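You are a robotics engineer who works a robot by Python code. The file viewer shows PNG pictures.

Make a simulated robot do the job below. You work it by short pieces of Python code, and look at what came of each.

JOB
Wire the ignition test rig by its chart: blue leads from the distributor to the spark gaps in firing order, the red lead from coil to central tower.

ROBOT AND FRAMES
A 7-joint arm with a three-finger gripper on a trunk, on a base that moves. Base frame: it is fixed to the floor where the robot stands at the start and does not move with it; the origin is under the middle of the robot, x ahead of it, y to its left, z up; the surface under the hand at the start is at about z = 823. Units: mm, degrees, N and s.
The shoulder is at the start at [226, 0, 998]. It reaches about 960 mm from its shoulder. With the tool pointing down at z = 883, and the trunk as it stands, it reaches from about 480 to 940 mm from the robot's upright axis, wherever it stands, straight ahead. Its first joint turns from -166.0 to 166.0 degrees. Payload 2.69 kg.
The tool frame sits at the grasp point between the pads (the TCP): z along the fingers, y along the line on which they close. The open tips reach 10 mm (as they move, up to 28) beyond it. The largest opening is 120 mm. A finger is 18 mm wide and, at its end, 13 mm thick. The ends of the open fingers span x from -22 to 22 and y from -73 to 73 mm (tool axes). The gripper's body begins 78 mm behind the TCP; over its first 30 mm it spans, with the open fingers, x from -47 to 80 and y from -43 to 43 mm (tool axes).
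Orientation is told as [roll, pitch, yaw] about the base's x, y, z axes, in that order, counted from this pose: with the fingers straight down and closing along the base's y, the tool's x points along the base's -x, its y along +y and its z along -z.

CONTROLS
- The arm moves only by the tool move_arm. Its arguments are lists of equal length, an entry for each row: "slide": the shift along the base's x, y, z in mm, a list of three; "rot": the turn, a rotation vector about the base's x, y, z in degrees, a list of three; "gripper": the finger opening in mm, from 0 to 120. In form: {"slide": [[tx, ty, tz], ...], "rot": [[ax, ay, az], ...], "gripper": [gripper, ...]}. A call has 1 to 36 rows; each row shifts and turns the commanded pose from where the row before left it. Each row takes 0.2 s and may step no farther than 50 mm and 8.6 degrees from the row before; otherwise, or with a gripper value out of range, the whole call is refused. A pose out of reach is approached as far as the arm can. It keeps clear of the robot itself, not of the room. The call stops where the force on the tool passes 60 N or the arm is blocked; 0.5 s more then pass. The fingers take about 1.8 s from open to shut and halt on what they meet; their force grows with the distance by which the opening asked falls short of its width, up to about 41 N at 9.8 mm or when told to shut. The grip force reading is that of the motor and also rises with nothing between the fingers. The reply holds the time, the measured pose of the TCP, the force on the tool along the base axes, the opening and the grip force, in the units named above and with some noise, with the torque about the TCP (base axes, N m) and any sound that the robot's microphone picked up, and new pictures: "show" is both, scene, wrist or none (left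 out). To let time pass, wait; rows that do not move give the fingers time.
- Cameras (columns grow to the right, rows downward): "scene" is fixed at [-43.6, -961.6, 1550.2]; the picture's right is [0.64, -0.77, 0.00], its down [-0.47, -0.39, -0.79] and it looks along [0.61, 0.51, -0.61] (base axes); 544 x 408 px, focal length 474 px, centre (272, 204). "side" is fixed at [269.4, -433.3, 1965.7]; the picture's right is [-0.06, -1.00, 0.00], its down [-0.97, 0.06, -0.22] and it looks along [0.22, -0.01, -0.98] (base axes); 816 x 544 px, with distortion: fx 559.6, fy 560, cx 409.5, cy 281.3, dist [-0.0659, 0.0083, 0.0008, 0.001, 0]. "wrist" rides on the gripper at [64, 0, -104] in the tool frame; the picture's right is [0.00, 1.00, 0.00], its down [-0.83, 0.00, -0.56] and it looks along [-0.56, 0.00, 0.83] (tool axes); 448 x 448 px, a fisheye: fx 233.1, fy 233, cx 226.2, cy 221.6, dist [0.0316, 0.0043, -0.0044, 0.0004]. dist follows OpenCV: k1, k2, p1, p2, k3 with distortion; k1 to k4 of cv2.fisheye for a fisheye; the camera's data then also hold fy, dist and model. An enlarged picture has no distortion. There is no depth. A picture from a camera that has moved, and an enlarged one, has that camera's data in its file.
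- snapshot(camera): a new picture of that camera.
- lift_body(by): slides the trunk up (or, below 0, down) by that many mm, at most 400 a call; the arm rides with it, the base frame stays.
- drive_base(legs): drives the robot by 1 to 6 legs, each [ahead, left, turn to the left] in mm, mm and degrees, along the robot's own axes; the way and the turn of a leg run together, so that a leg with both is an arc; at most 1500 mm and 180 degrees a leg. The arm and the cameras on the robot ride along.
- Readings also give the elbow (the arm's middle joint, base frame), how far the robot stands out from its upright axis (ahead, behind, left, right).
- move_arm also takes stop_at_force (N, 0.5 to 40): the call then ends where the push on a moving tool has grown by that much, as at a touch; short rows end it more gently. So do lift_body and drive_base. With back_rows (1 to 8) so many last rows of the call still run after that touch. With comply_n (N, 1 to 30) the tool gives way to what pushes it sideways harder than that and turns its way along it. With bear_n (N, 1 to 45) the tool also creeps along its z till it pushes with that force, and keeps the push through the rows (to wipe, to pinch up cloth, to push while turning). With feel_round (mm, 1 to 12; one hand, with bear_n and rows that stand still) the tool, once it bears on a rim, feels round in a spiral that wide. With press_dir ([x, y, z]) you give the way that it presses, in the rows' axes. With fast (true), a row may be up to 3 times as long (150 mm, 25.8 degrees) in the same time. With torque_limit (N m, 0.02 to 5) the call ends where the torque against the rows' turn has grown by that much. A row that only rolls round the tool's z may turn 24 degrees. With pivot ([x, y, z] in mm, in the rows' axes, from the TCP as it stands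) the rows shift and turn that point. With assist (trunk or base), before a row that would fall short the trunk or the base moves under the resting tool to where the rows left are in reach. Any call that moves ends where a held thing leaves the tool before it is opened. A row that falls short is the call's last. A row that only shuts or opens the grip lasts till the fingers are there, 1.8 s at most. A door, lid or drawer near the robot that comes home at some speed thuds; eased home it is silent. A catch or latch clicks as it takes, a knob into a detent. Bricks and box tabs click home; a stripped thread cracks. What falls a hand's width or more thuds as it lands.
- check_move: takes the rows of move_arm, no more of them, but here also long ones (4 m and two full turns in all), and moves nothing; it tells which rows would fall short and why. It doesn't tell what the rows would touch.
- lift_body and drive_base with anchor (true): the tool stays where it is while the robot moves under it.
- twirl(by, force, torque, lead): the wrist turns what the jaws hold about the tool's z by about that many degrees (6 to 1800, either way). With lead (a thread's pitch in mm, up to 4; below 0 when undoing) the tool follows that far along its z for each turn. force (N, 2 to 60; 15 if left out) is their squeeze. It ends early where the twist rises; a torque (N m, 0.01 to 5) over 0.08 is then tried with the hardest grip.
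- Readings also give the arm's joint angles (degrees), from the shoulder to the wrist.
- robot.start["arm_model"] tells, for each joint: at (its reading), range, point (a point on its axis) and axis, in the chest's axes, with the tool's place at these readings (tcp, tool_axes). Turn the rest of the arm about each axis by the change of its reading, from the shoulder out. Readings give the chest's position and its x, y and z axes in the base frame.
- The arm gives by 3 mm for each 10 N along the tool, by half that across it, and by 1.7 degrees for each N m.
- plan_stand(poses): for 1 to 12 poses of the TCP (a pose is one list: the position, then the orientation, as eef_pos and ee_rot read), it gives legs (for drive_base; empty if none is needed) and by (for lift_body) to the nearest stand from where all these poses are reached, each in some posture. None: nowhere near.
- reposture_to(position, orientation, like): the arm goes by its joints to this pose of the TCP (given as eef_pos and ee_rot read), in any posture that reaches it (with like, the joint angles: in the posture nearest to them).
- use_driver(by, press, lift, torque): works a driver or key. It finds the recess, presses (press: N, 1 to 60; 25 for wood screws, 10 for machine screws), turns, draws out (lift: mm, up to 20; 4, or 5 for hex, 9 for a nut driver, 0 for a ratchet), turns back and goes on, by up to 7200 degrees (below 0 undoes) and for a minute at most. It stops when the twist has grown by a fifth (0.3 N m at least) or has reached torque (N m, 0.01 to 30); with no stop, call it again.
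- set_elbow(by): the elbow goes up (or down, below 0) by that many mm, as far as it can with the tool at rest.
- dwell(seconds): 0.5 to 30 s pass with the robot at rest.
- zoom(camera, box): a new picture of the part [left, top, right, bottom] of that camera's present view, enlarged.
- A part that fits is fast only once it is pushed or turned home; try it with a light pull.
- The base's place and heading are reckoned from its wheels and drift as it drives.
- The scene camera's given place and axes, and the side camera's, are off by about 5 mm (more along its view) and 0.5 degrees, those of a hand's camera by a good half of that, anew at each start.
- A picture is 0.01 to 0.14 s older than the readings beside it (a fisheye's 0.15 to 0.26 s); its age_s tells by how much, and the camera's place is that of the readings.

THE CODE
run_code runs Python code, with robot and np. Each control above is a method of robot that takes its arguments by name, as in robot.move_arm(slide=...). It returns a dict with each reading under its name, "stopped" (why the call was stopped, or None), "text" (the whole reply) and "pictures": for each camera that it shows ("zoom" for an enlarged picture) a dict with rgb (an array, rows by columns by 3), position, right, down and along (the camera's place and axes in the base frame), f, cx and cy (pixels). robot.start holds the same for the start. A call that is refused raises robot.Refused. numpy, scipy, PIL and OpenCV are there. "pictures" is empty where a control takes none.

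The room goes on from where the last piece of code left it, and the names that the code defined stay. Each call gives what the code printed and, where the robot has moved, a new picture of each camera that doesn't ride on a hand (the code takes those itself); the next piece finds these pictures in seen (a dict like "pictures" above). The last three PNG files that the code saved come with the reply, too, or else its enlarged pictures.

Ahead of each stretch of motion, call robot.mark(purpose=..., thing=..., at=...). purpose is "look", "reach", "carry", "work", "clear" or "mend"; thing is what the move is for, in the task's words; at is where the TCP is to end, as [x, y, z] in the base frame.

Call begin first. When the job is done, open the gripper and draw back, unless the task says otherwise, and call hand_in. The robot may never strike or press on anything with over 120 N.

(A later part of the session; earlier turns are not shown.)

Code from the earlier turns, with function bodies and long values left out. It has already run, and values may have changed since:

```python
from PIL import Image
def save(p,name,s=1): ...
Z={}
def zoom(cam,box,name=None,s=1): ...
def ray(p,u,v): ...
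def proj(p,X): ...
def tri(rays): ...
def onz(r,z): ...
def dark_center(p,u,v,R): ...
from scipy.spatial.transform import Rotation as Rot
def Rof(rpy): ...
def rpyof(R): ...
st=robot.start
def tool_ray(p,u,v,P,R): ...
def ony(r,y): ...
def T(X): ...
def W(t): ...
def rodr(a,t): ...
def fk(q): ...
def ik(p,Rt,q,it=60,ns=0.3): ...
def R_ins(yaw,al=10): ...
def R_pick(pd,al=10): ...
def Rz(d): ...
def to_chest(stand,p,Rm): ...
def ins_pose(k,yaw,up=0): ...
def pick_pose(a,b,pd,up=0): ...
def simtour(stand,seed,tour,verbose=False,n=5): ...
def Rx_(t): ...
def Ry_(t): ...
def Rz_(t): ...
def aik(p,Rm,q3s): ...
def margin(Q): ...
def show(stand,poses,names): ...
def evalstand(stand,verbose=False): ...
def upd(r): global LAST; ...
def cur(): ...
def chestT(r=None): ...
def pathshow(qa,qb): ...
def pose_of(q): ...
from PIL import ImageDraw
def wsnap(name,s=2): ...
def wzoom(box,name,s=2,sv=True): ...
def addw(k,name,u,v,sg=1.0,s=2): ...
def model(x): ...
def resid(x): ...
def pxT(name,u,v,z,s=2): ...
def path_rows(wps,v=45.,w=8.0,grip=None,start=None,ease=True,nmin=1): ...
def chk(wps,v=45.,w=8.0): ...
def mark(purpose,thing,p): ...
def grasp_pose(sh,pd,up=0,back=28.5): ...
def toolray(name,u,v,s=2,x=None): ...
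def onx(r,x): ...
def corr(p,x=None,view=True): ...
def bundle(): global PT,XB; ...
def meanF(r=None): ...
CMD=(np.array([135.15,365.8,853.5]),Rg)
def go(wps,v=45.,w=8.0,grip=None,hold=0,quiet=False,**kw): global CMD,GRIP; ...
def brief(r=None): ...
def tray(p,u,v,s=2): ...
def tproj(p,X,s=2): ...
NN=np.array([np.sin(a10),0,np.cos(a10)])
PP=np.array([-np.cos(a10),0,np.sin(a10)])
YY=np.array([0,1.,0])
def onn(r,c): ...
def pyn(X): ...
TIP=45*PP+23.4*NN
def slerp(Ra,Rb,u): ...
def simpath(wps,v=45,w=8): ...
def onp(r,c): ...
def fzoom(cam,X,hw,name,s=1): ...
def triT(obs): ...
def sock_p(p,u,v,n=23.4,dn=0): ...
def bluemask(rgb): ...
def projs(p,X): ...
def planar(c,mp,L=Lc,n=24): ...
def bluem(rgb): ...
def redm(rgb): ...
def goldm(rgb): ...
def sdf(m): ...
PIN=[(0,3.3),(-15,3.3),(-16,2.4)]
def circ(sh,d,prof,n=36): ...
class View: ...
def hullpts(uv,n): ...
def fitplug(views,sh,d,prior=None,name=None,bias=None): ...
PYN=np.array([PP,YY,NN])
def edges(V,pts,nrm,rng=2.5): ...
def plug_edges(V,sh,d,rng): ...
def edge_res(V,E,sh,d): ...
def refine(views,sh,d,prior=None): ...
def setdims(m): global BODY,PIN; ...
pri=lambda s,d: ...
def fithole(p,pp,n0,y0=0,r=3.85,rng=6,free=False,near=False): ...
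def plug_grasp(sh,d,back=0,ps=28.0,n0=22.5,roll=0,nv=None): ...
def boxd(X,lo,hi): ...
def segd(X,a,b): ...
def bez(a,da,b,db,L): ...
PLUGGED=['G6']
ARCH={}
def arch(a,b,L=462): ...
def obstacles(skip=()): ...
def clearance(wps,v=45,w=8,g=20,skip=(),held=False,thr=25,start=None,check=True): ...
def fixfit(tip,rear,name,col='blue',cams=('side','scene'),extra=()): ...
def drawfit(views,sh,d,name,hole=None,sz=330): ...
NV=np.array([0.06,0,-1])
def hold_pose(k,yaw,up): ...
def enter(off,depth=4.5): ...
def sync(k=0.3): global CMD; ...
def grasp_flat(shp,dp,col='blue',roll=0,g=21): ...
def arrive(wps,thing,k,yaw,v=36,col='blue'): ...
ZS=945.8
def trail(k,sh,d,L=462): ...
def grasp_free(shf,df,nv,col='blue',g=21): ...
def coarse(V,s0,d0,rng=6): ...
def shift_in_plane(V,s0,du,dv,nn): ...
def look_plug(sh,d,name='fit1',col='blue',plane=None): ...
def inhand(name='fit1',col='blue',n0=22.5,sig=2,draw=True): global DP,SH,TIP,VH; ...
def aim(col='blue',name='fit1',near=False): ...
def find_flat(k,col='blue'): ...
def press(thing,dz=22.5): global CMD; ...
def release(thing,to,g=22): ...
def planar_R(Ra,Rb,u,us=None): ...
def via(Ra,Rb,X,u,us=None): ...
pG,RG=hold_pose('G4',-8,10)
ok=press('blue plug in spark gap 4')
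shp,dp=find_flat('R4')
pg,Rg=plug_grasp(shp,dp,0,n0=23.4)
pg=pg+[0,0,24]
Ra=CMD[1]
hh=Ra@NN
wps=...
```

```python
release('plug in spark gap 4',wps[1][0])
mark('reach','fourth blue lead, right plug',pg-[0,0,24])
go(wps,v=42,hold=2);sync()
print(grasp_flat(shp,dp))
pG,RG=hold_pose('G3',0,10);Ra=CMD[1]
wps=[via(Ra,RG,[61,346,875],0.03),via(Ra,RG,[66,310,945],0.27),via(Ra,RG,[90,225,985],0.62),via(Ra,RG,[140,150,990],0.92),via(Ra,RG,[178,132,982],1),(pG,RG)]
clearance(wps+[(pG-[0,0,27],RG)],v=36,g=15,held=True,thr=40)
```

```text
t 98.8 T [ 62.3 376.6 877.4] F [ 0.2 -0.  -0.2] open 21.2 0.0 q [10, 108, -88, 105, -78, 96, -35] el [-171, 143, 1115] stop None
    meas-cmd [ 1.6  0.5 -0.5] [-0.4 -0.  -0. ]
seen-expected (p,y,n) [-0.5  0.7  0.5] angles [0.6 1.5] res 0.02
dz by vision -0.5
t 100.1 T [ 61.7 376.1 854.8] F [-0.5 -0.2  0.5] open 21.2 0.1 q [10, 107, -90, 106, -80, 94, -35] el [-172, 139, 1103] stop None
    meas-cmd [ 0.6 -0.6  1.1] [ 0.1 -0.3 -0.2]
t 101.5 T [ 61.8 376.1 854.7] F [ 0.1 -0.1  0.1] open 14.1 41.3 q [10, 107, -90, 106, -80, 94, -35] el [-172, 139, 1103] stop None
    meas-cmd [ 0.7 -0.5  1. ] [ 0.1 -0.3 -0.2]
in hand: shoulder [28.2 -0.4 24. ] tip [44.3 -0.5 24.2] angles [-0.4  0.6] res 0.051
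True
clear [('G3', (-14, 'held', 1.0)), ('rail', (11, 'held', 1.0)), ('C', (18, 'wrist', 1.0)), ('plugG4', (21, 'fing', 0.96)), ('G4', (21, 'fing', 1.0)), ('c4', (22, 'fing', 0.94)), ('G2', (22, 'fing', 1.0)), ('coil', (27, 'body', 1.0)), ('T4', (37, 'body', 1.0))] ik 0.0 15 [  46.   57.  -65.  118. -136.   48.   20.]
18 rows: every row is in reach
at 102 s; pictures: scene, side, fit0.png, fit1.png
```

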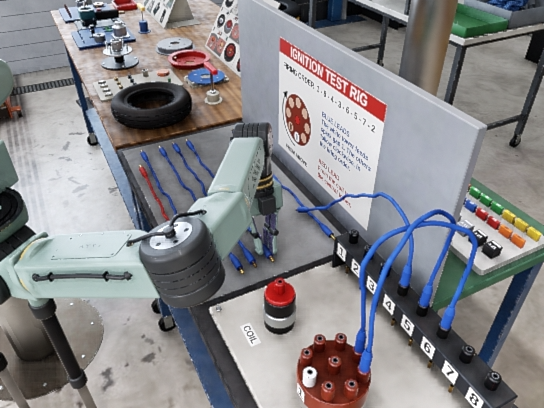

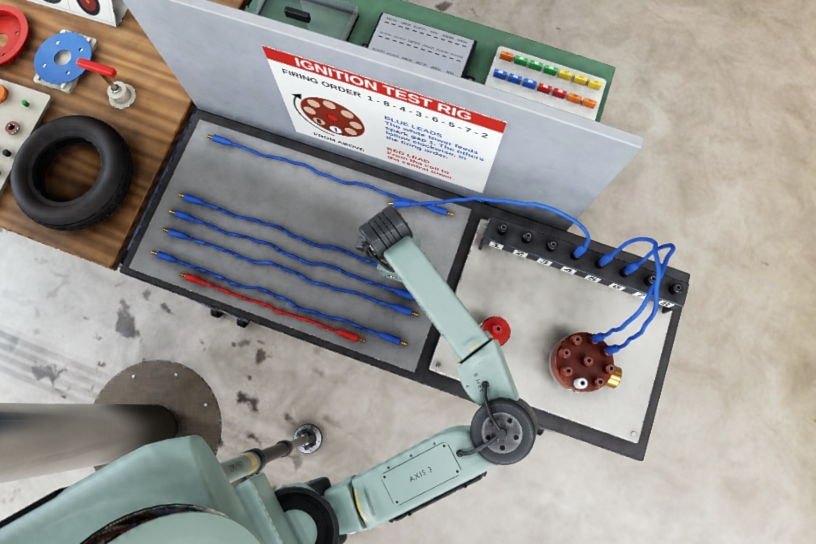

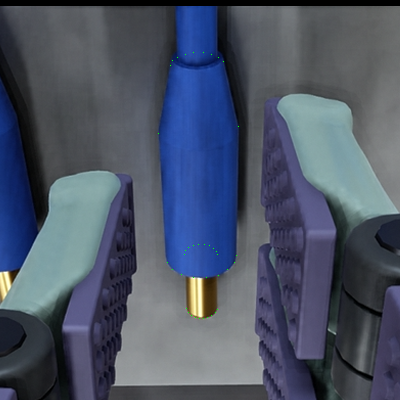

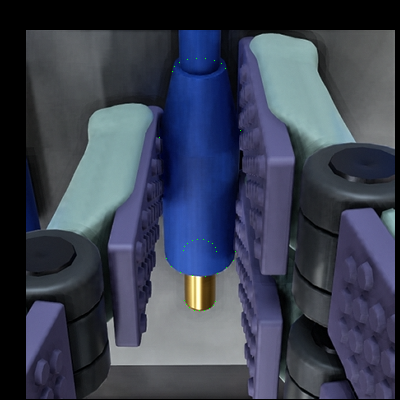

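```python
def hold_pose(k,yaw,up):
    Rm=R_ins(yaw);return np.array([PT[k][0],PT[k][1],ZS+up])-Rm@(TIP-1.5*NN),Rm
pG,RG=hold_pose('G3',0,10);wps[-1]=(pG,RG)
off=arrive(wps,'blue lead to spark gap 3','G3',0,v=36)
```

```text
t 105.6 T [164.7 127.9 999.6] F [ 0.4 -0.4 -0.9] open 15.0 40.5 q [45, 61, -63, 118, -134, 49, 22] el [-357, 58, 841] stop None
    meas-cmd [-0.1 -1.7 -0.5] [-0.1 -0.3 -0.3]
in hand: shoulder [28.4 -0.4 24. ] tip [44.5 -0.4 24. ] angles [-0.1 -0.1] res 0.029
hole-tip (p,y,n) [ 9.5 -0.6  0.2] r 3.967 score 7.25
t 107.2 T [164.3 129.6 986.5] F [-0.6 -0.3  0.3] open 15.0 41.4 q [46, 60, -64, 118, -135, 48, 21] el [-364, 65, 828] stop None
    meas-cmd [-0.7 -0.1  0.5] [-0.1 -0.1 -0.2]
(array([40.4, -0.3, 23.5]), np.float64(4.001), np.float64(6.13)) [44.5 -0.4 24. ]
at 107 s; pictures: scene, side, fit0.png, we.png
```

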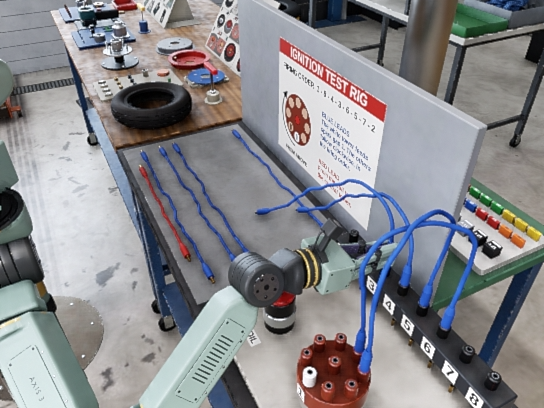

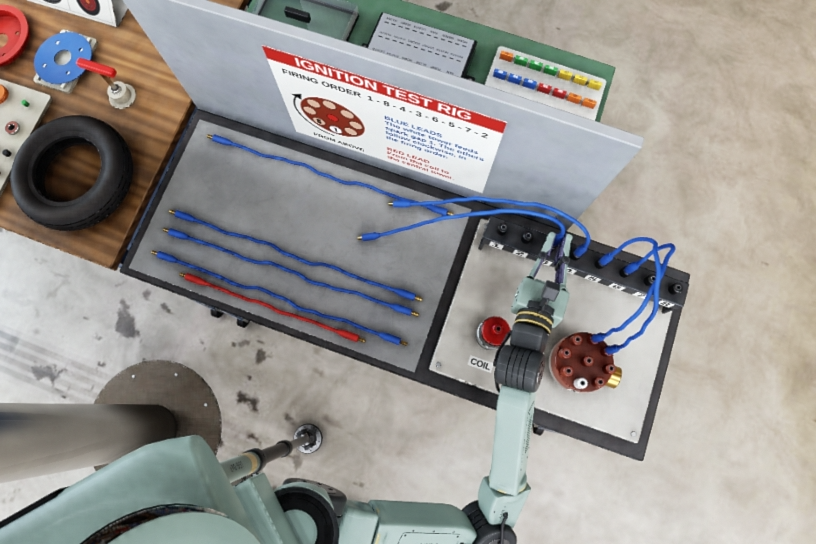

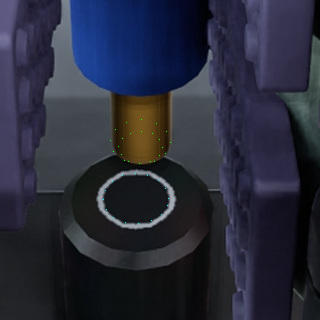

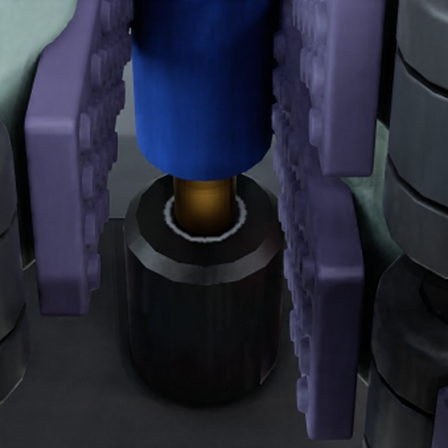

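```python
ok=press('blue plug in spark gap 3');print(ok)
PLUGGED.append('G3')
def rawtri(sdpx,scpx):
    a=dict(st['pictures']['side']);a['cam']='side';b=dict(st['pictures']['scene']);b['cam']='scene'
    X,e=tri([ray(corr(a),*sdpx),ray(corr(b),*scpx)]);print(T(X),e);return T(X)
tp=rawtri((357,238),(254,213));re=rawtri((379,234.5),(271,209))
shf,df=fixfit(tp,re,'fit0')
ARCH['c']=trail('G3',shf,df)
pg,Rg=plug_grasp(shf,df,28,nv=NV);Ra=CMD[1];hh=Ra@NN
wps=[(CMD[0]-20*hh+[0,0,14],Ra),(np.array([100,170,1012]),slerp(Ra,Rg,0.1)),(np.array([60,310,1005]),slerp(Ra,Rg,0.5)),(pg+[-38,-15,58],slerp(Ra,Rg,0.87)),(plug_grasp(shf,df,52,nv=NV)[0]-[5,0,0],Rg),(pg,Rg)]
clearance(wps,g=22,skip=['plugG3'],thr=40)
```

```text
t 109.4 T [164.9 130.8 973.1] F [ 2.5 -0.9 18.6] open 14.4 41.1 q [46, 57, -65, 118, -137, 46, 20] el [-367, 70, 816] stop None
    heard: snap
    meas-cmd [0.1 1.1 9.6] [-0.2 -1.6 -0.2]
t 110.5 T [165.7 130.4 974.4] F [-0.6 -0.2 -5.7] open 14.4 41.4 q [46, 58, -64, 118, -136, 48, 21] el [-367, 67, 825] stop None
    meas-cmd [ 0.9  0.8 -1.7] [ 0.1  0.7 -0.1]
True
[ 97.9 510.  822.3] [1.3, 1.3]
[115.5 461.3 861.6] [3.44, 3.44]
shoulder [104.1 494.  834.4] dir [-0.29, 0.757, -0.586] az 111 pitch 36 res 0.05
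clear [('c', (-9, 'fing', 0.0)), ('G3', (1, 'fing', 0.0)), ('C', (18, 'body', 0.03)), ('G4', (18, 'fing', 0.0)), ('plugG4', (18, 'fing', 0.0)), ('G2', (19, 'fing', 0.0)), ('c4', (22, 'fing', 0.0)), ('coil', (30, 'body', 0.0)), ('rail', (31, 'fing', 0.0))] ik 2.5 0 [-13. 105. -87.  98. -95. 108. 137.]
14 rows: every row is in reach
at 111 s; pictures: scene, side, we.png, fit0.png
```

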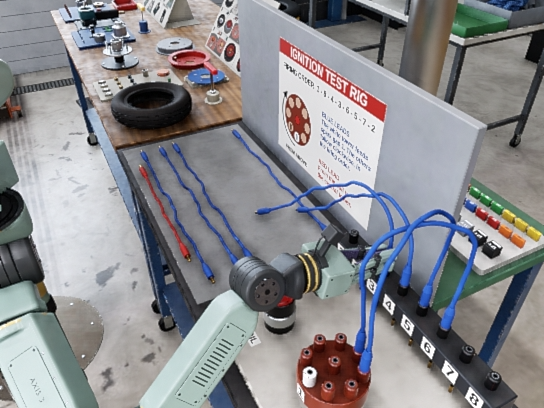

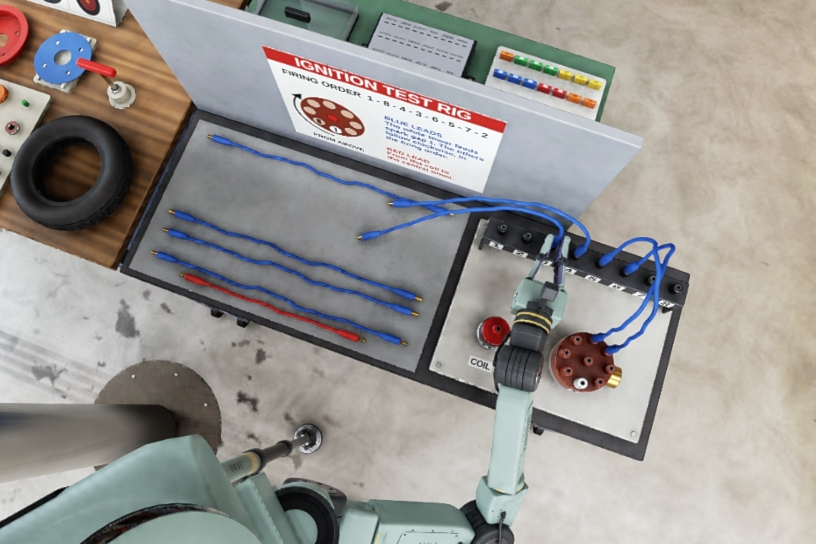

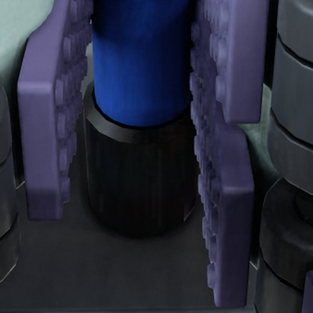

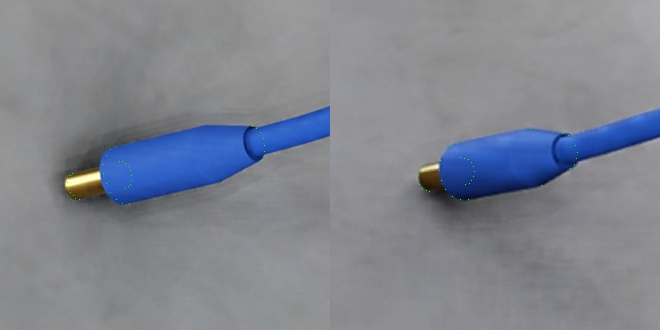

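```python
NV2=np.array([0.2,0,-1])
pg,Rg=plug_grasp(shf,df,28,nv=NV2)
wps=[(CMD[0]-20*hh+[0,0,14],Ra),(np.array([100,170,1012]),slerp(Ra,Rg,0.1)),(np.array([60,310,1000]),slerp(Ra,Rg,0.5)),(pg+[-38,-15,52],slerp(Ra,Rg,0.87)),(plug_grasp(shf,df,50,nv=NV2)[0]-[4,0,0],Rg),(pg,Rg)]
clearance(wps,g=22,skip=['plugG3'],thr=40)
release('plug in spark gap 3',wps[1][0])
mark('reach','free plug of the lead in gap 3',plug_grasp(shf,df,0,nv=NV2)[0])
go(wps,v=42,hold=2);sync()
print(grasp_free(shf,df,NV2));ARCH.pop('c')
pG,RG=hold_pose('T3',-12,10);Ra=CMD[1]
wps=[(CMD[0]+[-8,0,45],slerp(Ra,RG,0.05)),(np.array([65,350,1000]),slerp(Ra,RG,0.42)),(np.array([20,170,1028]),slerp(Ra,RG,0.82)),(pG+[-5,22,16],slerp(Ra,RG,0.98)),(pG,RG)]
clearance(wps+[(pG-[0,0,27],RG)],v=38,g=15,held=True)
```

```text
clear [('c', (-9, 'fing', 0.0)), ('G3', (1, 'fing', 0.0)), ('C', (18, 'body', 0.03)), ('G4', (18, 'fing', 0.0)), ('plugG4', (18, 'fing', 0.0)), ('G2', (19, 'fing', 0.0)), ('c4', (22, 'fing', 0.0)), ('coil', (30, 'body', 0.0)), ('rail', (31, 'fing', 0.0))] ik 1.9 0 [  -9.  101.  -83.  108. -103.  107.  137.]
13 rows: every row is in reach
t 114.8 T [ 92.8 491.4 893.6] F [ 0.3 -0.3 -0. ] open 21.4 0.0 q [-8, 108, -88, 107, -98, 100, 138] el [-109, 232, 1110] stop None
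    meas-cmd [-0.6 -0.7  0.3] [-0.2 -0.1 -0.3]
seen-expected (p,y,n) [-1.9  0.1 -0.4] angles [0.  1.8] res 0.02
t 116.9 T [103.5 483.2 869.2] F [-0.2 -0.2  0.1] open 15.4 40.8 q [-8, 106, -90, 107, -100, 99, 138] el [-107, 225, 1095] stop None
    meas-cmd [ 0.5  0.9 -1. ] [-0.1  0.1 -0. ]
in hand: shoulder [28.5 -0.6 22. ] tip [44.6 -0.7 22.9] angles [-0.4  3. ] res 0.033
True
clear [('T3', (-14, 'held', 1.0)), ('T4', (4, 'fing', 1.0)), ('plugT6', (5, 'fing', 1.0)), ('a6', (8, 'fing', 1.0)), ('T8', (9, 'knuck', 1.0)), ('T6', (10, 'fing', 1.0)), ('TC', (10, 'fing', 1.0)), ('T1', (15, 'prox', 1.0))] ik 0.0 2 [  81.   81.  -83.  133. -140.   31.   48.]
18 rows: every row is in reach
at 117 s; pictures: scene, side, fit0.png, fit1.png
```

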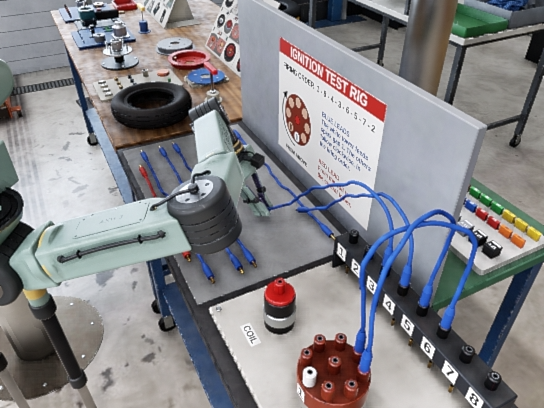

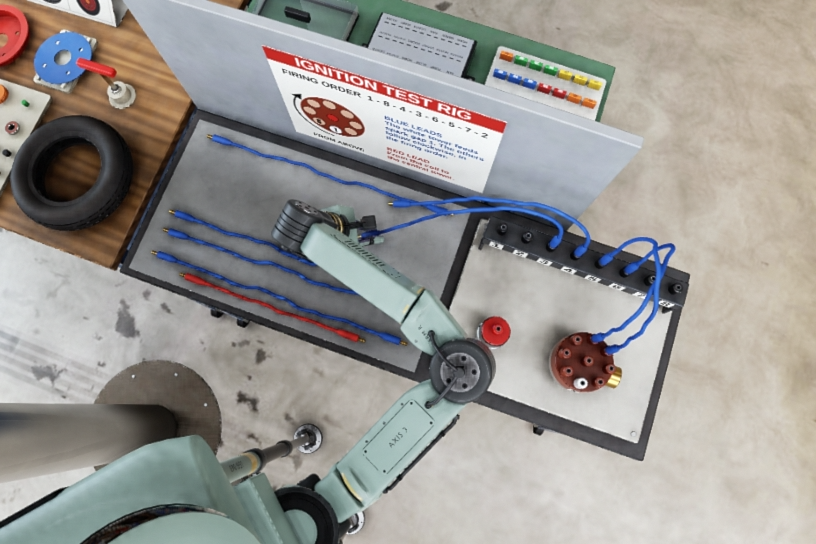

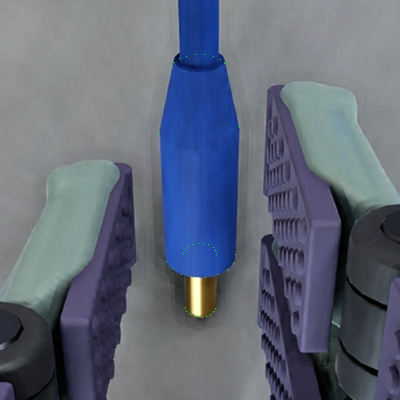

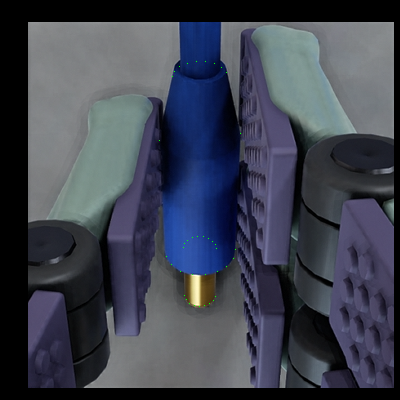

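```python
def hold_pose(k,yaw,up):
    dl=np.clip(np.degrees(DP@NN)-0.9,-4,4);Rm=R_ins(yaw,10+dl);return np.array([PT[k][0],PT[k][1],ZS+up])-Rm@(TIP-1.5*NN),Rm
def sockp():
    zt=0.5*(cur()[0][2]+CMD[0][2]);Rm=CMD[1];return (ZS-zt-(TIP@NN)*(Rm@NN)[2])/(Rm@PP)[2]
def aim(col='blue',name='fit1',near=False):
    inhand(col=col,n0=SH@NN,sig=2.0,draw=False)
    p=wzoom([191,212,261,272],'wk',sv=False)
    H,rr,scv=fithole(p,sockp(),TIP@NN,TIP[1],rng=4.5,near=near,r=3.95)
    off=H-pyn(TIP);V=View(p,'tool',col)
    im=Image.fromarray(p['rgb']);dr=ImageDraw.Draw(im)
    for t in np.arange(0,6.28,.4): dr.point(tuple(V.pr(PYN.T@H+3.95*(np.cos(t)*YY+np.sin(t)*NN))[0]),fill=(0,255,255))
    for uv in V.pr(circ(SH,DP,PIN[1:],12)): dr.point(tuple(uv),fill=(0,255,0))
    im.crop((64,40,384,360)).save(name+'.png')
    print('hole-tip (p,y,n)',off,'r',rr,'score',scv);return off
def enter(off,depth=4.5):
    w_=CMD[1]@(PYN.T@off);p1=CMD[0]+[w_[0],w_[1],0]
    go([(p1+[0,0,0.45*w_[2]],None),(p1+[0,0,w_[2]-depth],None)],v=3.5,hold=2)
    wzoom([191,205,261,265],'we',0.8)
def arrive(wps,thing,k,yaw,v=36,col='blue'):
    mark('carry',thing,hold_pose(k,yaw,-16)[0])
    r=go(wps,v=v,hold=2);sync()
    off=aim(col,'fit0')
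    if r['stopped'] or np.hypot(off[1],off[2])>4.5 or abs(off[0]-10)>4 or np.linalg.norm(meanF())>4: print('CHECK');return off
    enter(off)
    print(fithole(Z['we'],sockp(),TIP@NN,TIP[1],rng=3,near=True,r=3.95)[0],pyn(TIP))
    return off
pG,RG=hold_pose('T3',-12,10);Ra=CMD[1]
wps=[(CMD[0]+[-8,0,45],slerp(Ra,RG,0.05)),(np.array([65,350,1000]),slerp(Ra,RG,0.42)),(np.array([20,170,1028]),slerp(Ra,RG,0.82)),(pG+[-5,22,16],slerp(Ra,RG,0.98)),(pG,RG)]
off=arrive(wps,'blue lead from gap 3 to its distributor tower','T3',-12,v=38)
```

```text
t 120.8 T [  10.    38.5 1002.9] F [-0.   0.3 -0.1] open 15.4 40.5 q [80, 88, -79, 131, -132, 32, 48] el [-568, 48, 988] stop None
    meas-cmd [0.5 1.2 1.8] [ 0.3  0.  -0.1]
in hand: shoulder [28.9 -0.6 22.2] tip [45.  -0.8 22.7] angles [-0.6  1.6] res 0.035
hole-tip (p,y,n) [10.6  0.8  0.4] r 4.026 score 8.04
t 122.5 T [ 10.4  36.6 986.9] F [1.  0.2 1.8] open 15.4 40.9 q [80, 86, -81, 132, -135, 32, 48] el [-566, 49, 975] stop None
    meas-cmd [ 0.9 -0.3  0.4] [ 0.1 -0.3  0. ]
[40.1 -0.8 22.2] [45.  -0.8 22.7]
at 123 s; pictures: scene, side, fit0.png, we.png
```

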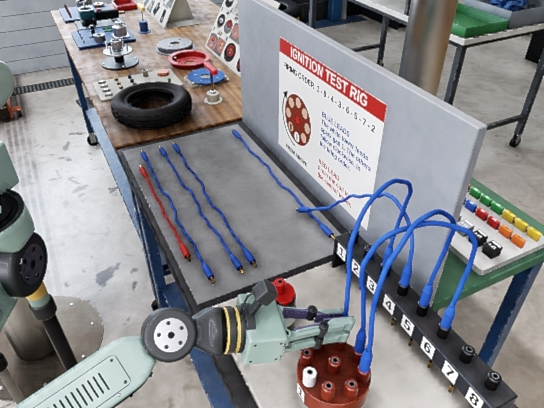

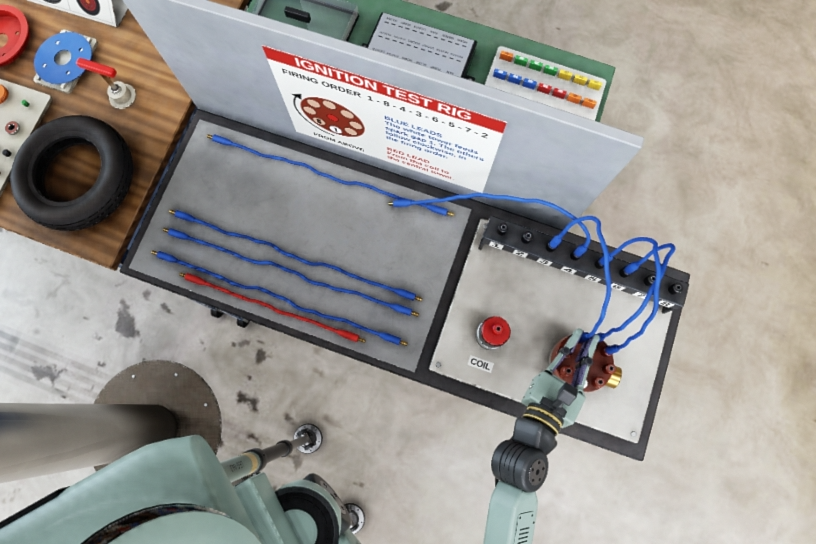

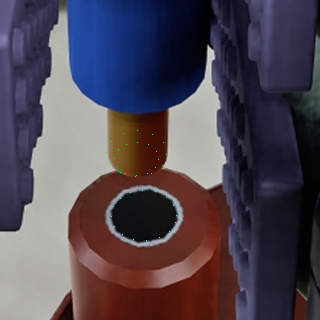

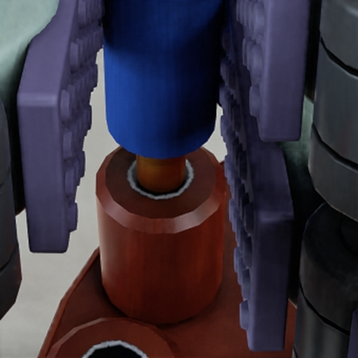

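```python
ok=press('blue plug in the tower for gap 3');print(ok)
PLUGGED.append('T3');ARCH['a3']=arch('G3','T3')
tp=rawtri((386,203),(294,209));re=rawtri((408,203),(309,210))
shf,df=fixfit(tp,re,'fit0')
ARCH['c4']=trail('G4',shf,df)
NV=np.array([0.12,0,-1])
pg,Rg=plug_grasp(shf,df,28,nv=NV);Ra=CMD[1];hh=Ra@NN
wps=[(CMD[0]-20*hh+[0,0,14],Ra),(np.array([-15,90,1015]),slerp(Ra,Rg,0.1)),(np.array([55,270,1010]),slerp(Ra,Rg,0.5)),(pg+[-42,-15,52],slerp(Ra,Rg,0.87)),(plug_grasp(shf,df,50,nv=NV)[0]-[4,0,0],Rg),(pg,Rg)]
clearance(wps,g=22,skip=['plugT3'],thr=40)
```

```text
t 125.0 T [  9.   37.3 975.3] F [ 1.4 -2.4 25.6] open 15.4 41.0 q [80, 82, -82, 132, -138, 32, 47] el [-573, 51, 949] stop stopped in row 10: the force on the tool changed by as much as was asked; the commanded pose now lies on the row's line, as far along as the tool got
    heard: snap
    stopped in row 10: the force on the tool changed by as much as was asked; the commanded pose now lies on the row's line, as far along as the tool got
    meas-cmd [0. 0. 0.] [0. 0. 0.]
False
[193.3 479.9 822.8] [1.14, 1.14]
[203.3 430.9 849.9] [1.8, 1.8]
shoulder [196.8 458.3 834.3] dir [-0.124, 0.827, -0.548] az 99 pitch 33 res 0.07
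clear [('a3', (-8, 'fing', 0.0)), ('T3', (1, 'fing', 0.0)), ('plugT6', (2, 'fing', 0.0)), ('a6', (5, 'fing', 0.0)), ('T4', (7, 'fing', 0.0)), ('TC', (9, 'fing', 0.0)), ('T6', (10, 'fing', 0.0)), ('T8', (12, 'knuck', 0.0)), ('c4', (15, 'fing', 1.0))] ik 0.0 1 [-16. 104. -90.  79. -98. 103. 131.]
14 rows: every row is in reach
at 125 s; pictures: scene, side, we.png, fit0.png
```

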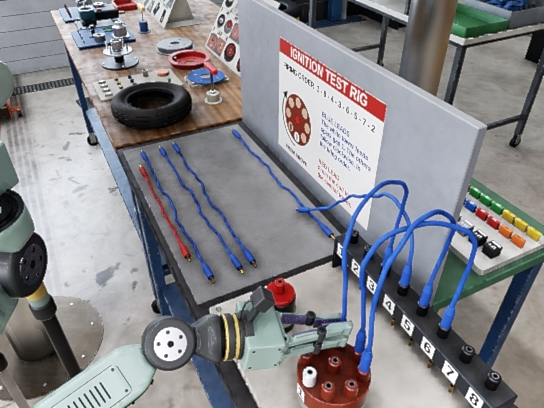

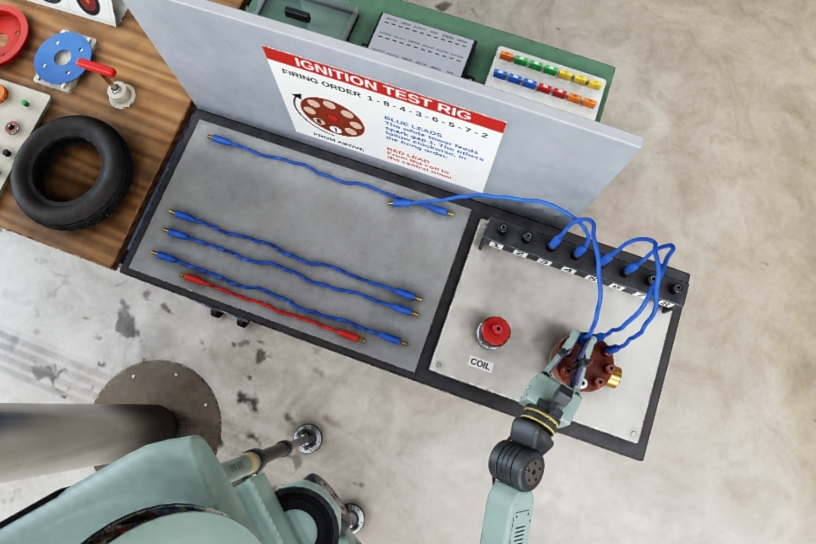

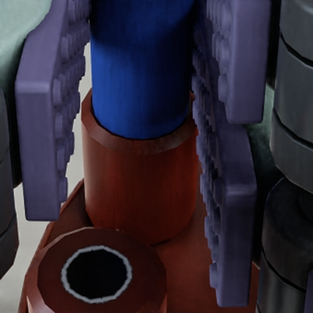

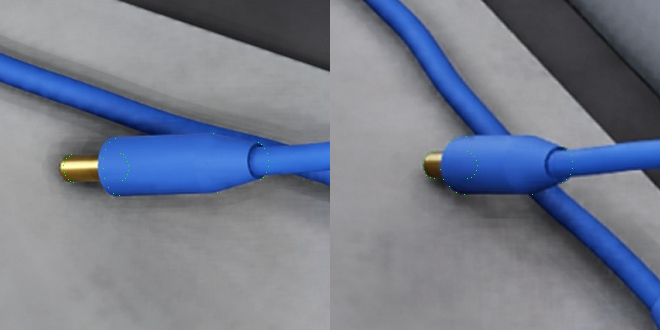

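```python
CMD=(np.array([9.85,37.0,964.0]),RG)
mark('work','light pull on the blue plug in the tower for gap 3',cur()[0])
go([(CMD[0]+[0,0,7],None)],v=6,hold=2)
F=meanF()[2]
if F>2:
    go([(CMD[0]+[0,0,0.3*F+4.2],None)],v=6,hold=2)
```

```text
t 125.9 T [  9.8  37.2 975.8] F [ -3.1   1.3 -10.1] open 15.4 40.8 q [80, 83, -82, 132, -137, 32, 47] el [-570, 49, 957] stop None
    meas-cmd [-0.1  0.2  4.8] [-0.1 -0.4  0.1]
at 126 s; pictures: scene, side
```

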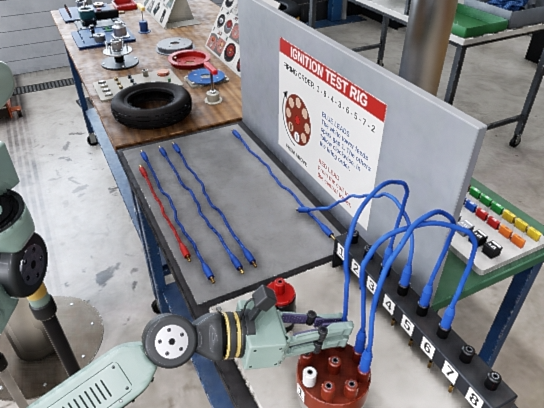

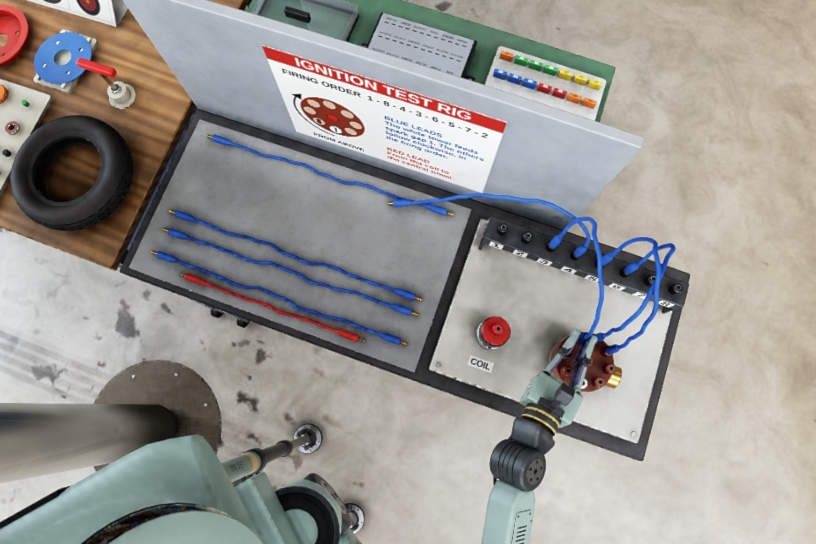

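```python
CMD=(np.array([9.85,37.0,980.0]),RG)
prev=Z['we']['rgb'].copy()
p=wzoom([191,205,261,265],'we',sv=False)
Image.fromarray(np.hstack([prev[100:300,90:330],p['rgb'][100:300,90:330]])).resize((960,400),Image.LANCZOS).save('cmp.png')
```

```text
at 126 s; pictures: cmp.png
```

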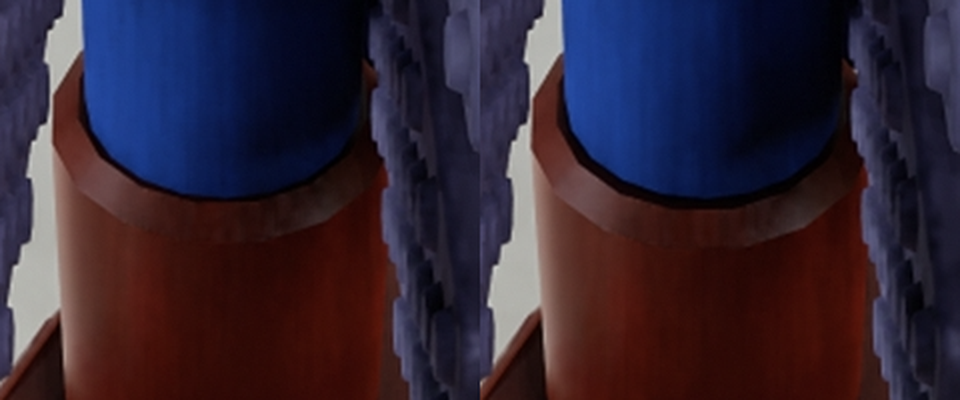

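```python
def press(thing,dz=21.5):
    global CMD
    mark('work','press home '+thing,CMD[0]-[0,0,13]);F=meanF();lat=np.clip(0.35*F[:2],-1,1)
    p1=CMD[0]+[lat[0],lat[1],0]
    r=go([(p1-[0,0,3],None),(p1-[0,0,dz],None)],v=3.2,stop_at_force=32,hold=2);snap='snap' in r['text']
    if not snap or r['stopped']: 
        wzoom([191,205,261,265],'we',0.7);return False
    F=meanF()[2];mark('work','light pull on '+thing,cur()[0])
    go([(CMD[0]+[0,0,0.28*F+7.0],None)],v=6,hold=2)
    if meanF()[2]>-1.5: go([(CMD[0]+[0,0,1.0+0.5*max(meanF()[2]+1,0)],None)],v=6,hold=2)
    wzoom([191,205,261,265],'we',0.7)
    return True
go([(CMD[0]+[0,0,-5],None)],v=6,hold=1)
Ra=CMD[1];hh=Ra@NN
wps[0]=(CMD[0]-20*hh+[0,0,14],Ra)
release('plug in the tower for gap 3',wps[1][0],g=21)
mark('reach','free plug of the lead in gap 4',plug_grasp(shf,df,0,nv=NV)[0])
go(wps,v=42,hold=2);sync()
print(grasp_free(shf,df,NV));ARCH.pop('c4')
pG,RG=hold_pose('T4',-5,10);Ra=CMD[1]
wps=[(CMD[0]+[-10,0,45],slerp(Ra,RG,0.05)),(np.array([110,340,1020]),slerp(Ra,RG,0.42)),(np.array([10,170,1075]),slerp(Ra,RG,0.82)),(pG+[-8,14,32],slerp(Ra,RG,0.99)),(pG,RG)]
clearance(wps+[(pG-[0,0,27],RG)],v=38,g=15,held=True)
```

```text
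t 126.5 T [  9.4  37.4 975.6] F [-3.7  0.9 -1.6] open 15.4 40.4 q [80, 82, -82, 132, -138, 32, 47] el [-570, 52, 950] stop None
    meas-cmd [-0.5  0.4  0.6] [-0.4 -1.1  0.2]
t 130.8 T [190.  457.6 894.7] F [-0.  -0.4 -0.6] open 21.4 0.0 q [-16, 106, -93, 79, -96, 102, 131] el [-88, 270, 1094] stop None
    meas-cmd [0.  0.5 0.9] [-1.5  0.1  0. ]
seen-expected (p,y,n) [ 0.6 -0.9 -1. ] angles [-0.3  0.1] res 0.03
t 133.0 T [196.7 448.3 868.6] F [-0.4  0.1  0.4] open 15.9 40.8 q [-16, 104, -94, 79, -98, 100, 131] el [-86, 265, 1084] stop None
    meas-cmd [ 0.8  0.2 -0.3] [-1.2  0.1  0.2]
in hand: shoulder [27.2 -0.4 22.1] tip [43.3 -0.4 22.4] angles [-0.1  0.8] res 0.042
True
clear [('T4', (-13, 'held', 1.0)), ('T8', (3, 'fing', 1.0)), ('T1', (12, 'knuck', 1.0)), ('TC', (13, 'fing', 1.0)), ('plugT3', (15, 'fing', 1.0)), ('T3', (15, 'held', 1.0)), ('a3', (18, 'fing', 1.0))] ik 0.0 5 [  86.   73.  -79.  133. -114.   31.   18.]
18 rows: every row is in reach
at 133 s; pictures: scene, side, fit0.png, fit1.png
```

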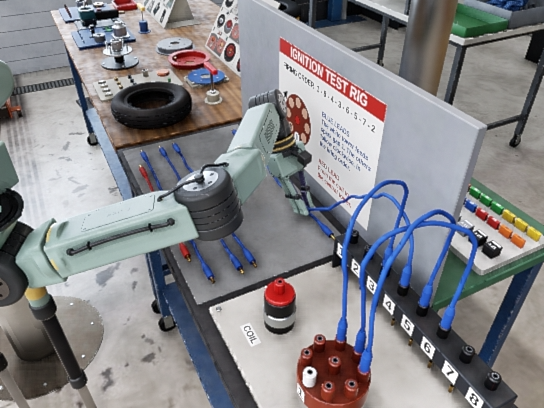

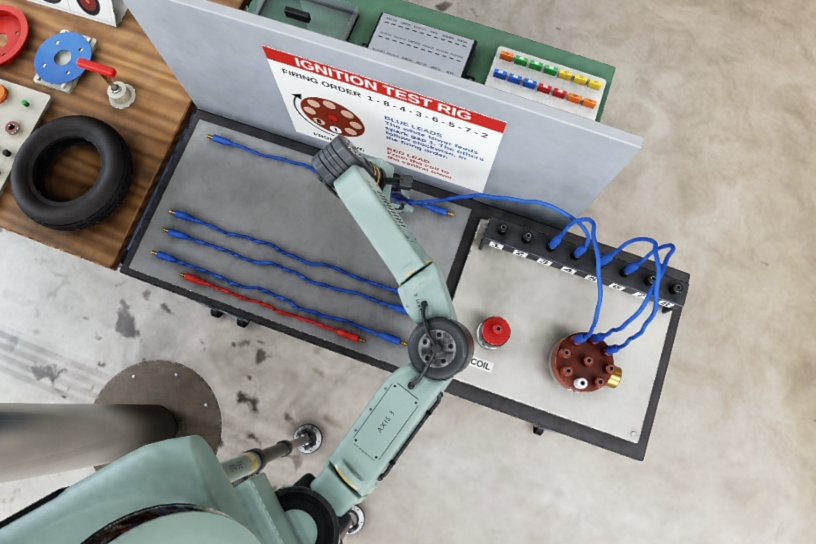

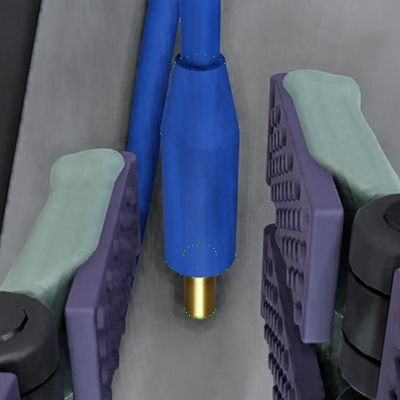

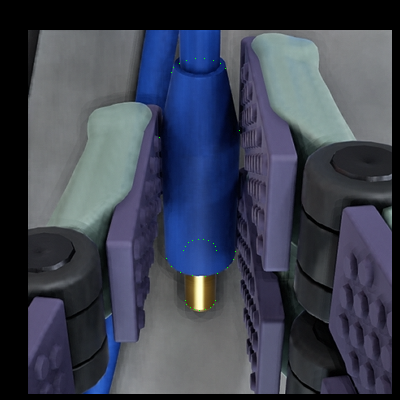

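```python
CMD=(CMD[0],slerp(CMD[1],cur()[1],0.9));Ra=CMD[1]
wps=[(CMD[0]+[-10,0,45],slerp(Ra,RG,0.05)),(np.array([110,340,1020]),slerp(Ra,RG,0.42)),(np.array([10,170,1075]),slerp(Ra,RG,0.82)),(pG+[-8,14,32],slerp(Ra,RG,0.99)),(pG,RG)]
off=arrive(wps,'blue lead from gap 4 to its distributor tower','T4',-5,v=38)
```

```text
t 136.9 T [-20.6  48.2 998.7] F [ 0.5 -0.1 -0.9] open 15.9 40.8 q [85, 76, -75, 132, -110, 32, 19] el [-591, 68, 917] stop None
    meas-cmd [ 1.9  0.7 -0.4] [0.2 0.2 0. ]
in hand: shoulder [28.2 -0.4 22.7] tip [44.3 -0.5 22.4] angles [-0.3 -1. ] res 0.03
hole-tip (p,y,n) [ 8.7 -0.2 -0.9] r 3.981 score 7.28
t 138.4 T [-23.5  47.2 988.2] F [ 0.8 -0.4  4.4] open 15.9 40.9 q [86, 74, -77, 133, -112, 31, 18] el [-594, 73, 906] stop None
    meas-cmd [-0.8 -0.8  2.5] [-0.  -0.5  0. ]
[41.2 -0.5 21.9] [44.3 -0.5 22.4]
at 138 s; pictures: scene, side, fit0.png, we.png
```

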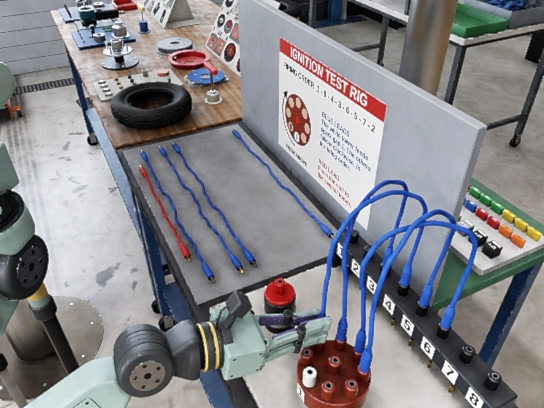

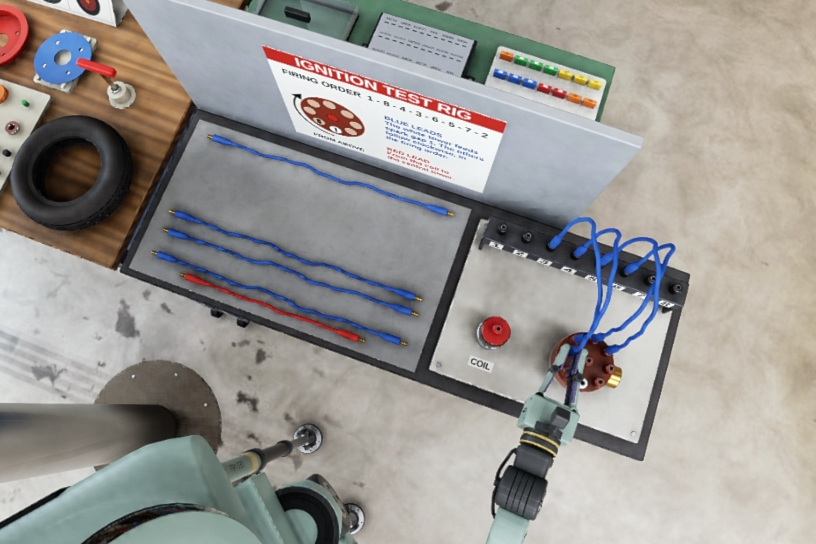

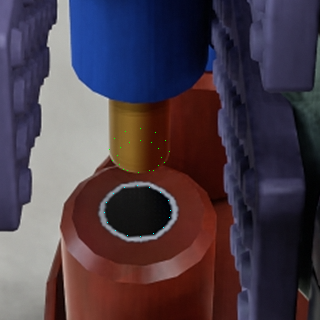

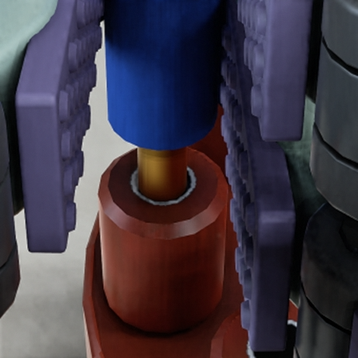

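```python
ok=press('blue plug in the tower for gap 4');print(ok)
PLUGGED.append('T4');ARCH['a4']=arch('G4','T4')
shp,dp=find_flat('R1')
pg,Rg=plug_grasp(shp,dp,0,n0=23.4);pg=pg+[0,0,24];Ra=CMD[1];hh=Ra@NN
wps=[(CMD[0]-20*hh+[0,0,14],Ra),(np.array([-62,95,1005]),slerp(Ra,Rg,0.2)),(np.array([-72,240,985]),slerp(Ra,Rg,0.68)),(pg+[0,-14,32],slerp(Ra,Rg,0.97)),(pg,Rg)]
clearance(wps,g=22,skip=['plugT4'],thr=40)
```

```text
t 140.6 T [-23.8  47.1 973.6] F [ 4.2 -1.9 17.3] open 15.9 40.6 q [86, 72, -79, 133, -114, 30, 16] el [-596, 80, 887] stop None
    heard: snap
    meas-cmd [-1.3 -0.8  9.4] [-0.4 -1.6  0.2]
t 141.5 T [-22.4  45.9 974.2] F [ 0.1  0.4 -6.7] open 15.9 40.7 q [86, 73, -78, 133, -112, 32, 17] el [-595, 79, 898] stop None
    meas-cmd [ 0.1 -2.  -1.9] [0.2 0.3 0.1]
True
shoulder [-77.2 346.2 834. ] dir [0.012, -1.0, 0.005] az -89 pitch 0 res 0.03
clear [('a4', (-9, 'fing', 0.0)), ('T4', (2, 'fing', 0.0)), ('T8', (7, 'fing', 0.0)), ('TC', (12, 'fing', 0.0)), ('T1', (14, 'knuck', 0.0)), ('plugT3', (15, 'fing', 0.0)), ('a3', (19, 'fing', 0.0)), ('T3', (22, 'fing', 0.0)), ('plugT6', (33, 'fing', 0.0))] ik 0.0 6 [ 25. 116. -80. 131. -68.  89. -24.]
17 rows: every row is in reach
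at 142 s; pictures: scene, side, we.png, fit0.png
```

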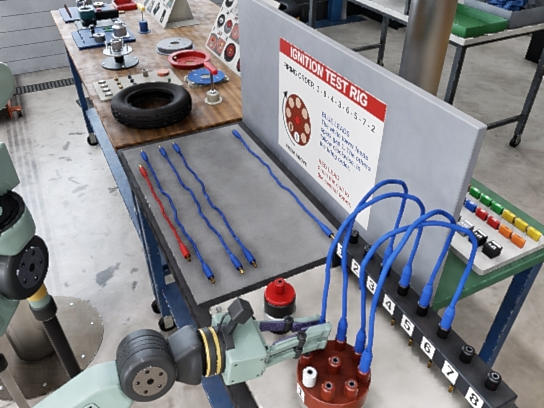

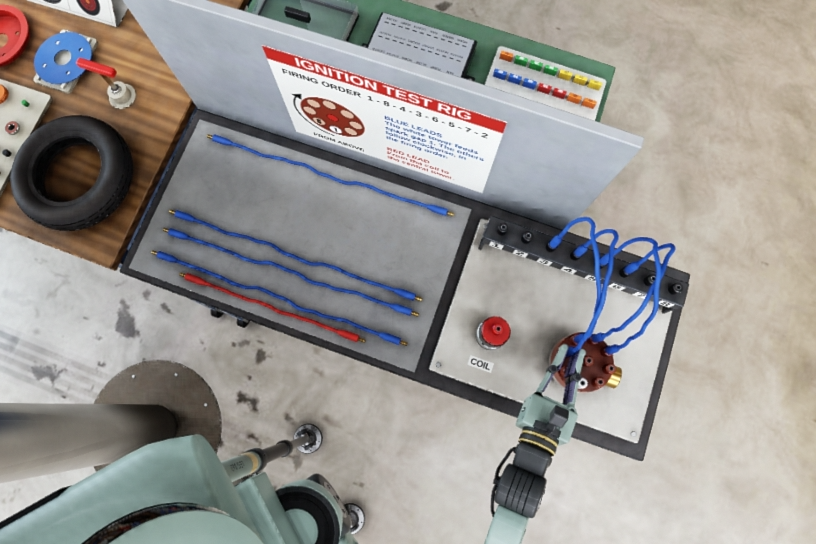

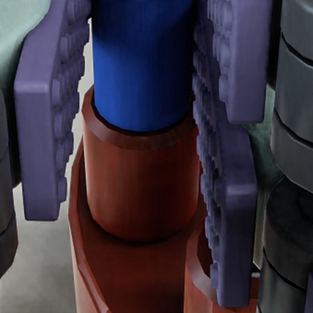

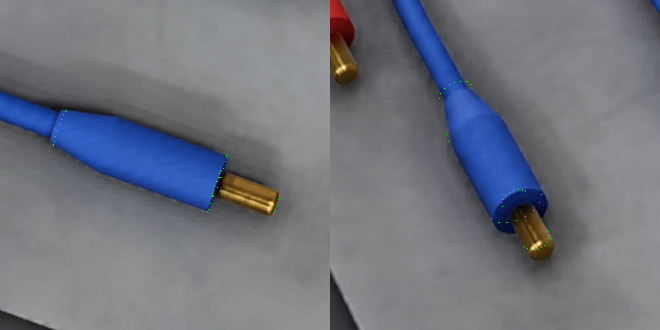

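```python
release('plug in the tower for gap 4',wps[1][0],g=21)
mark('reach','fifth blue lead, right plug',pg-[0,0,24])
go(wps,v=42,hold=2);sync()
print(grasp_flat(shp,dp))
pG,RG=hold_pose('T7',5,10);Ra=CMD[1]
def vias(Ra,Rb,X,u):
    Rm=slerp(Ra,Rb,u);return np.array(X,float)-Rm@SH,Rm
wps=[vias(Ra,RG,[-76,344,875],0.03),vias(Ra,RG,[-66,295,950],0.3),vias(Ra,RG,[-48,180,990],0.68),vias(Ra,RG,[-32,50,988],0.95),vias(Ra,RG,[-16,-22,984],1),(pG,RG)]
clearance(wps+[(pG-[0,0,27],RG)],v=36,g=15,held=True,thr=40)
```

```text
t 146.2 T [-77.8 373.9 877.4] F [ 0.2  0.1 -0.5] open 21.3 0.1 q [24, 111, -79, 131, -71, 94, -22] el [-239, 91, 1132] stop None
    meas-cmd [-0.2 -0.3 -0.5] [-0.1  0.4 -0.5]
seen-expected (p,y,n) [-0.4  2.2 -0.3] angles [0.3 1.5] res 0.02
dz by vision 0.3
t 147.3 T [-75.4 374.6 856.1] F [ 0.  -0.4 -0. ] open 21.3 0.0 q [23, 109, -82, 132, -74, 92, -22] el [-232, 92, 1121] stop None
    meas-cmd [ 0.  -0.1  2.1] [-0.   0.4 -0. ]
t 148.7 T [-75.4 374.6 856. ] F [0.1 0.4 0.2] open 14.4 40.4 q [23, 109, -82, 132, -74, 92, -22] el [-232, 92, 1121] stop None
    meas-cmd [ 0.  -0.1  2. ] [-0.   0.4 -0. ]
in hand: shoulder [27.8 -0.4 24. ] tip [43.9 -0.4 24.6] angles [-0.2  1.9] res 0.043
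True
clear [('T7', (-15, 'held', 1.0)), ('T2', (3, 'fing', 1.0)), ('T1', (13, 'knuck', 1.0)), ('TC', (15, 'fing', 1.0)), ('plugT5', (16, 'fing', 1.0)), ('a4', (17, 'fing', 0.78)), ('T5', (17, 'held', 1.0)), ('plugT4', (18, 'held', 0.82)), ('a5', (19, 'fing', 1.0))] ik 0.0 14 [ 72.  55. -56. 110. -85.  57. -27.]
19 rows: every row is in reach
at 149 s; pictures: scene, side, fit0.png, fit1.png
```

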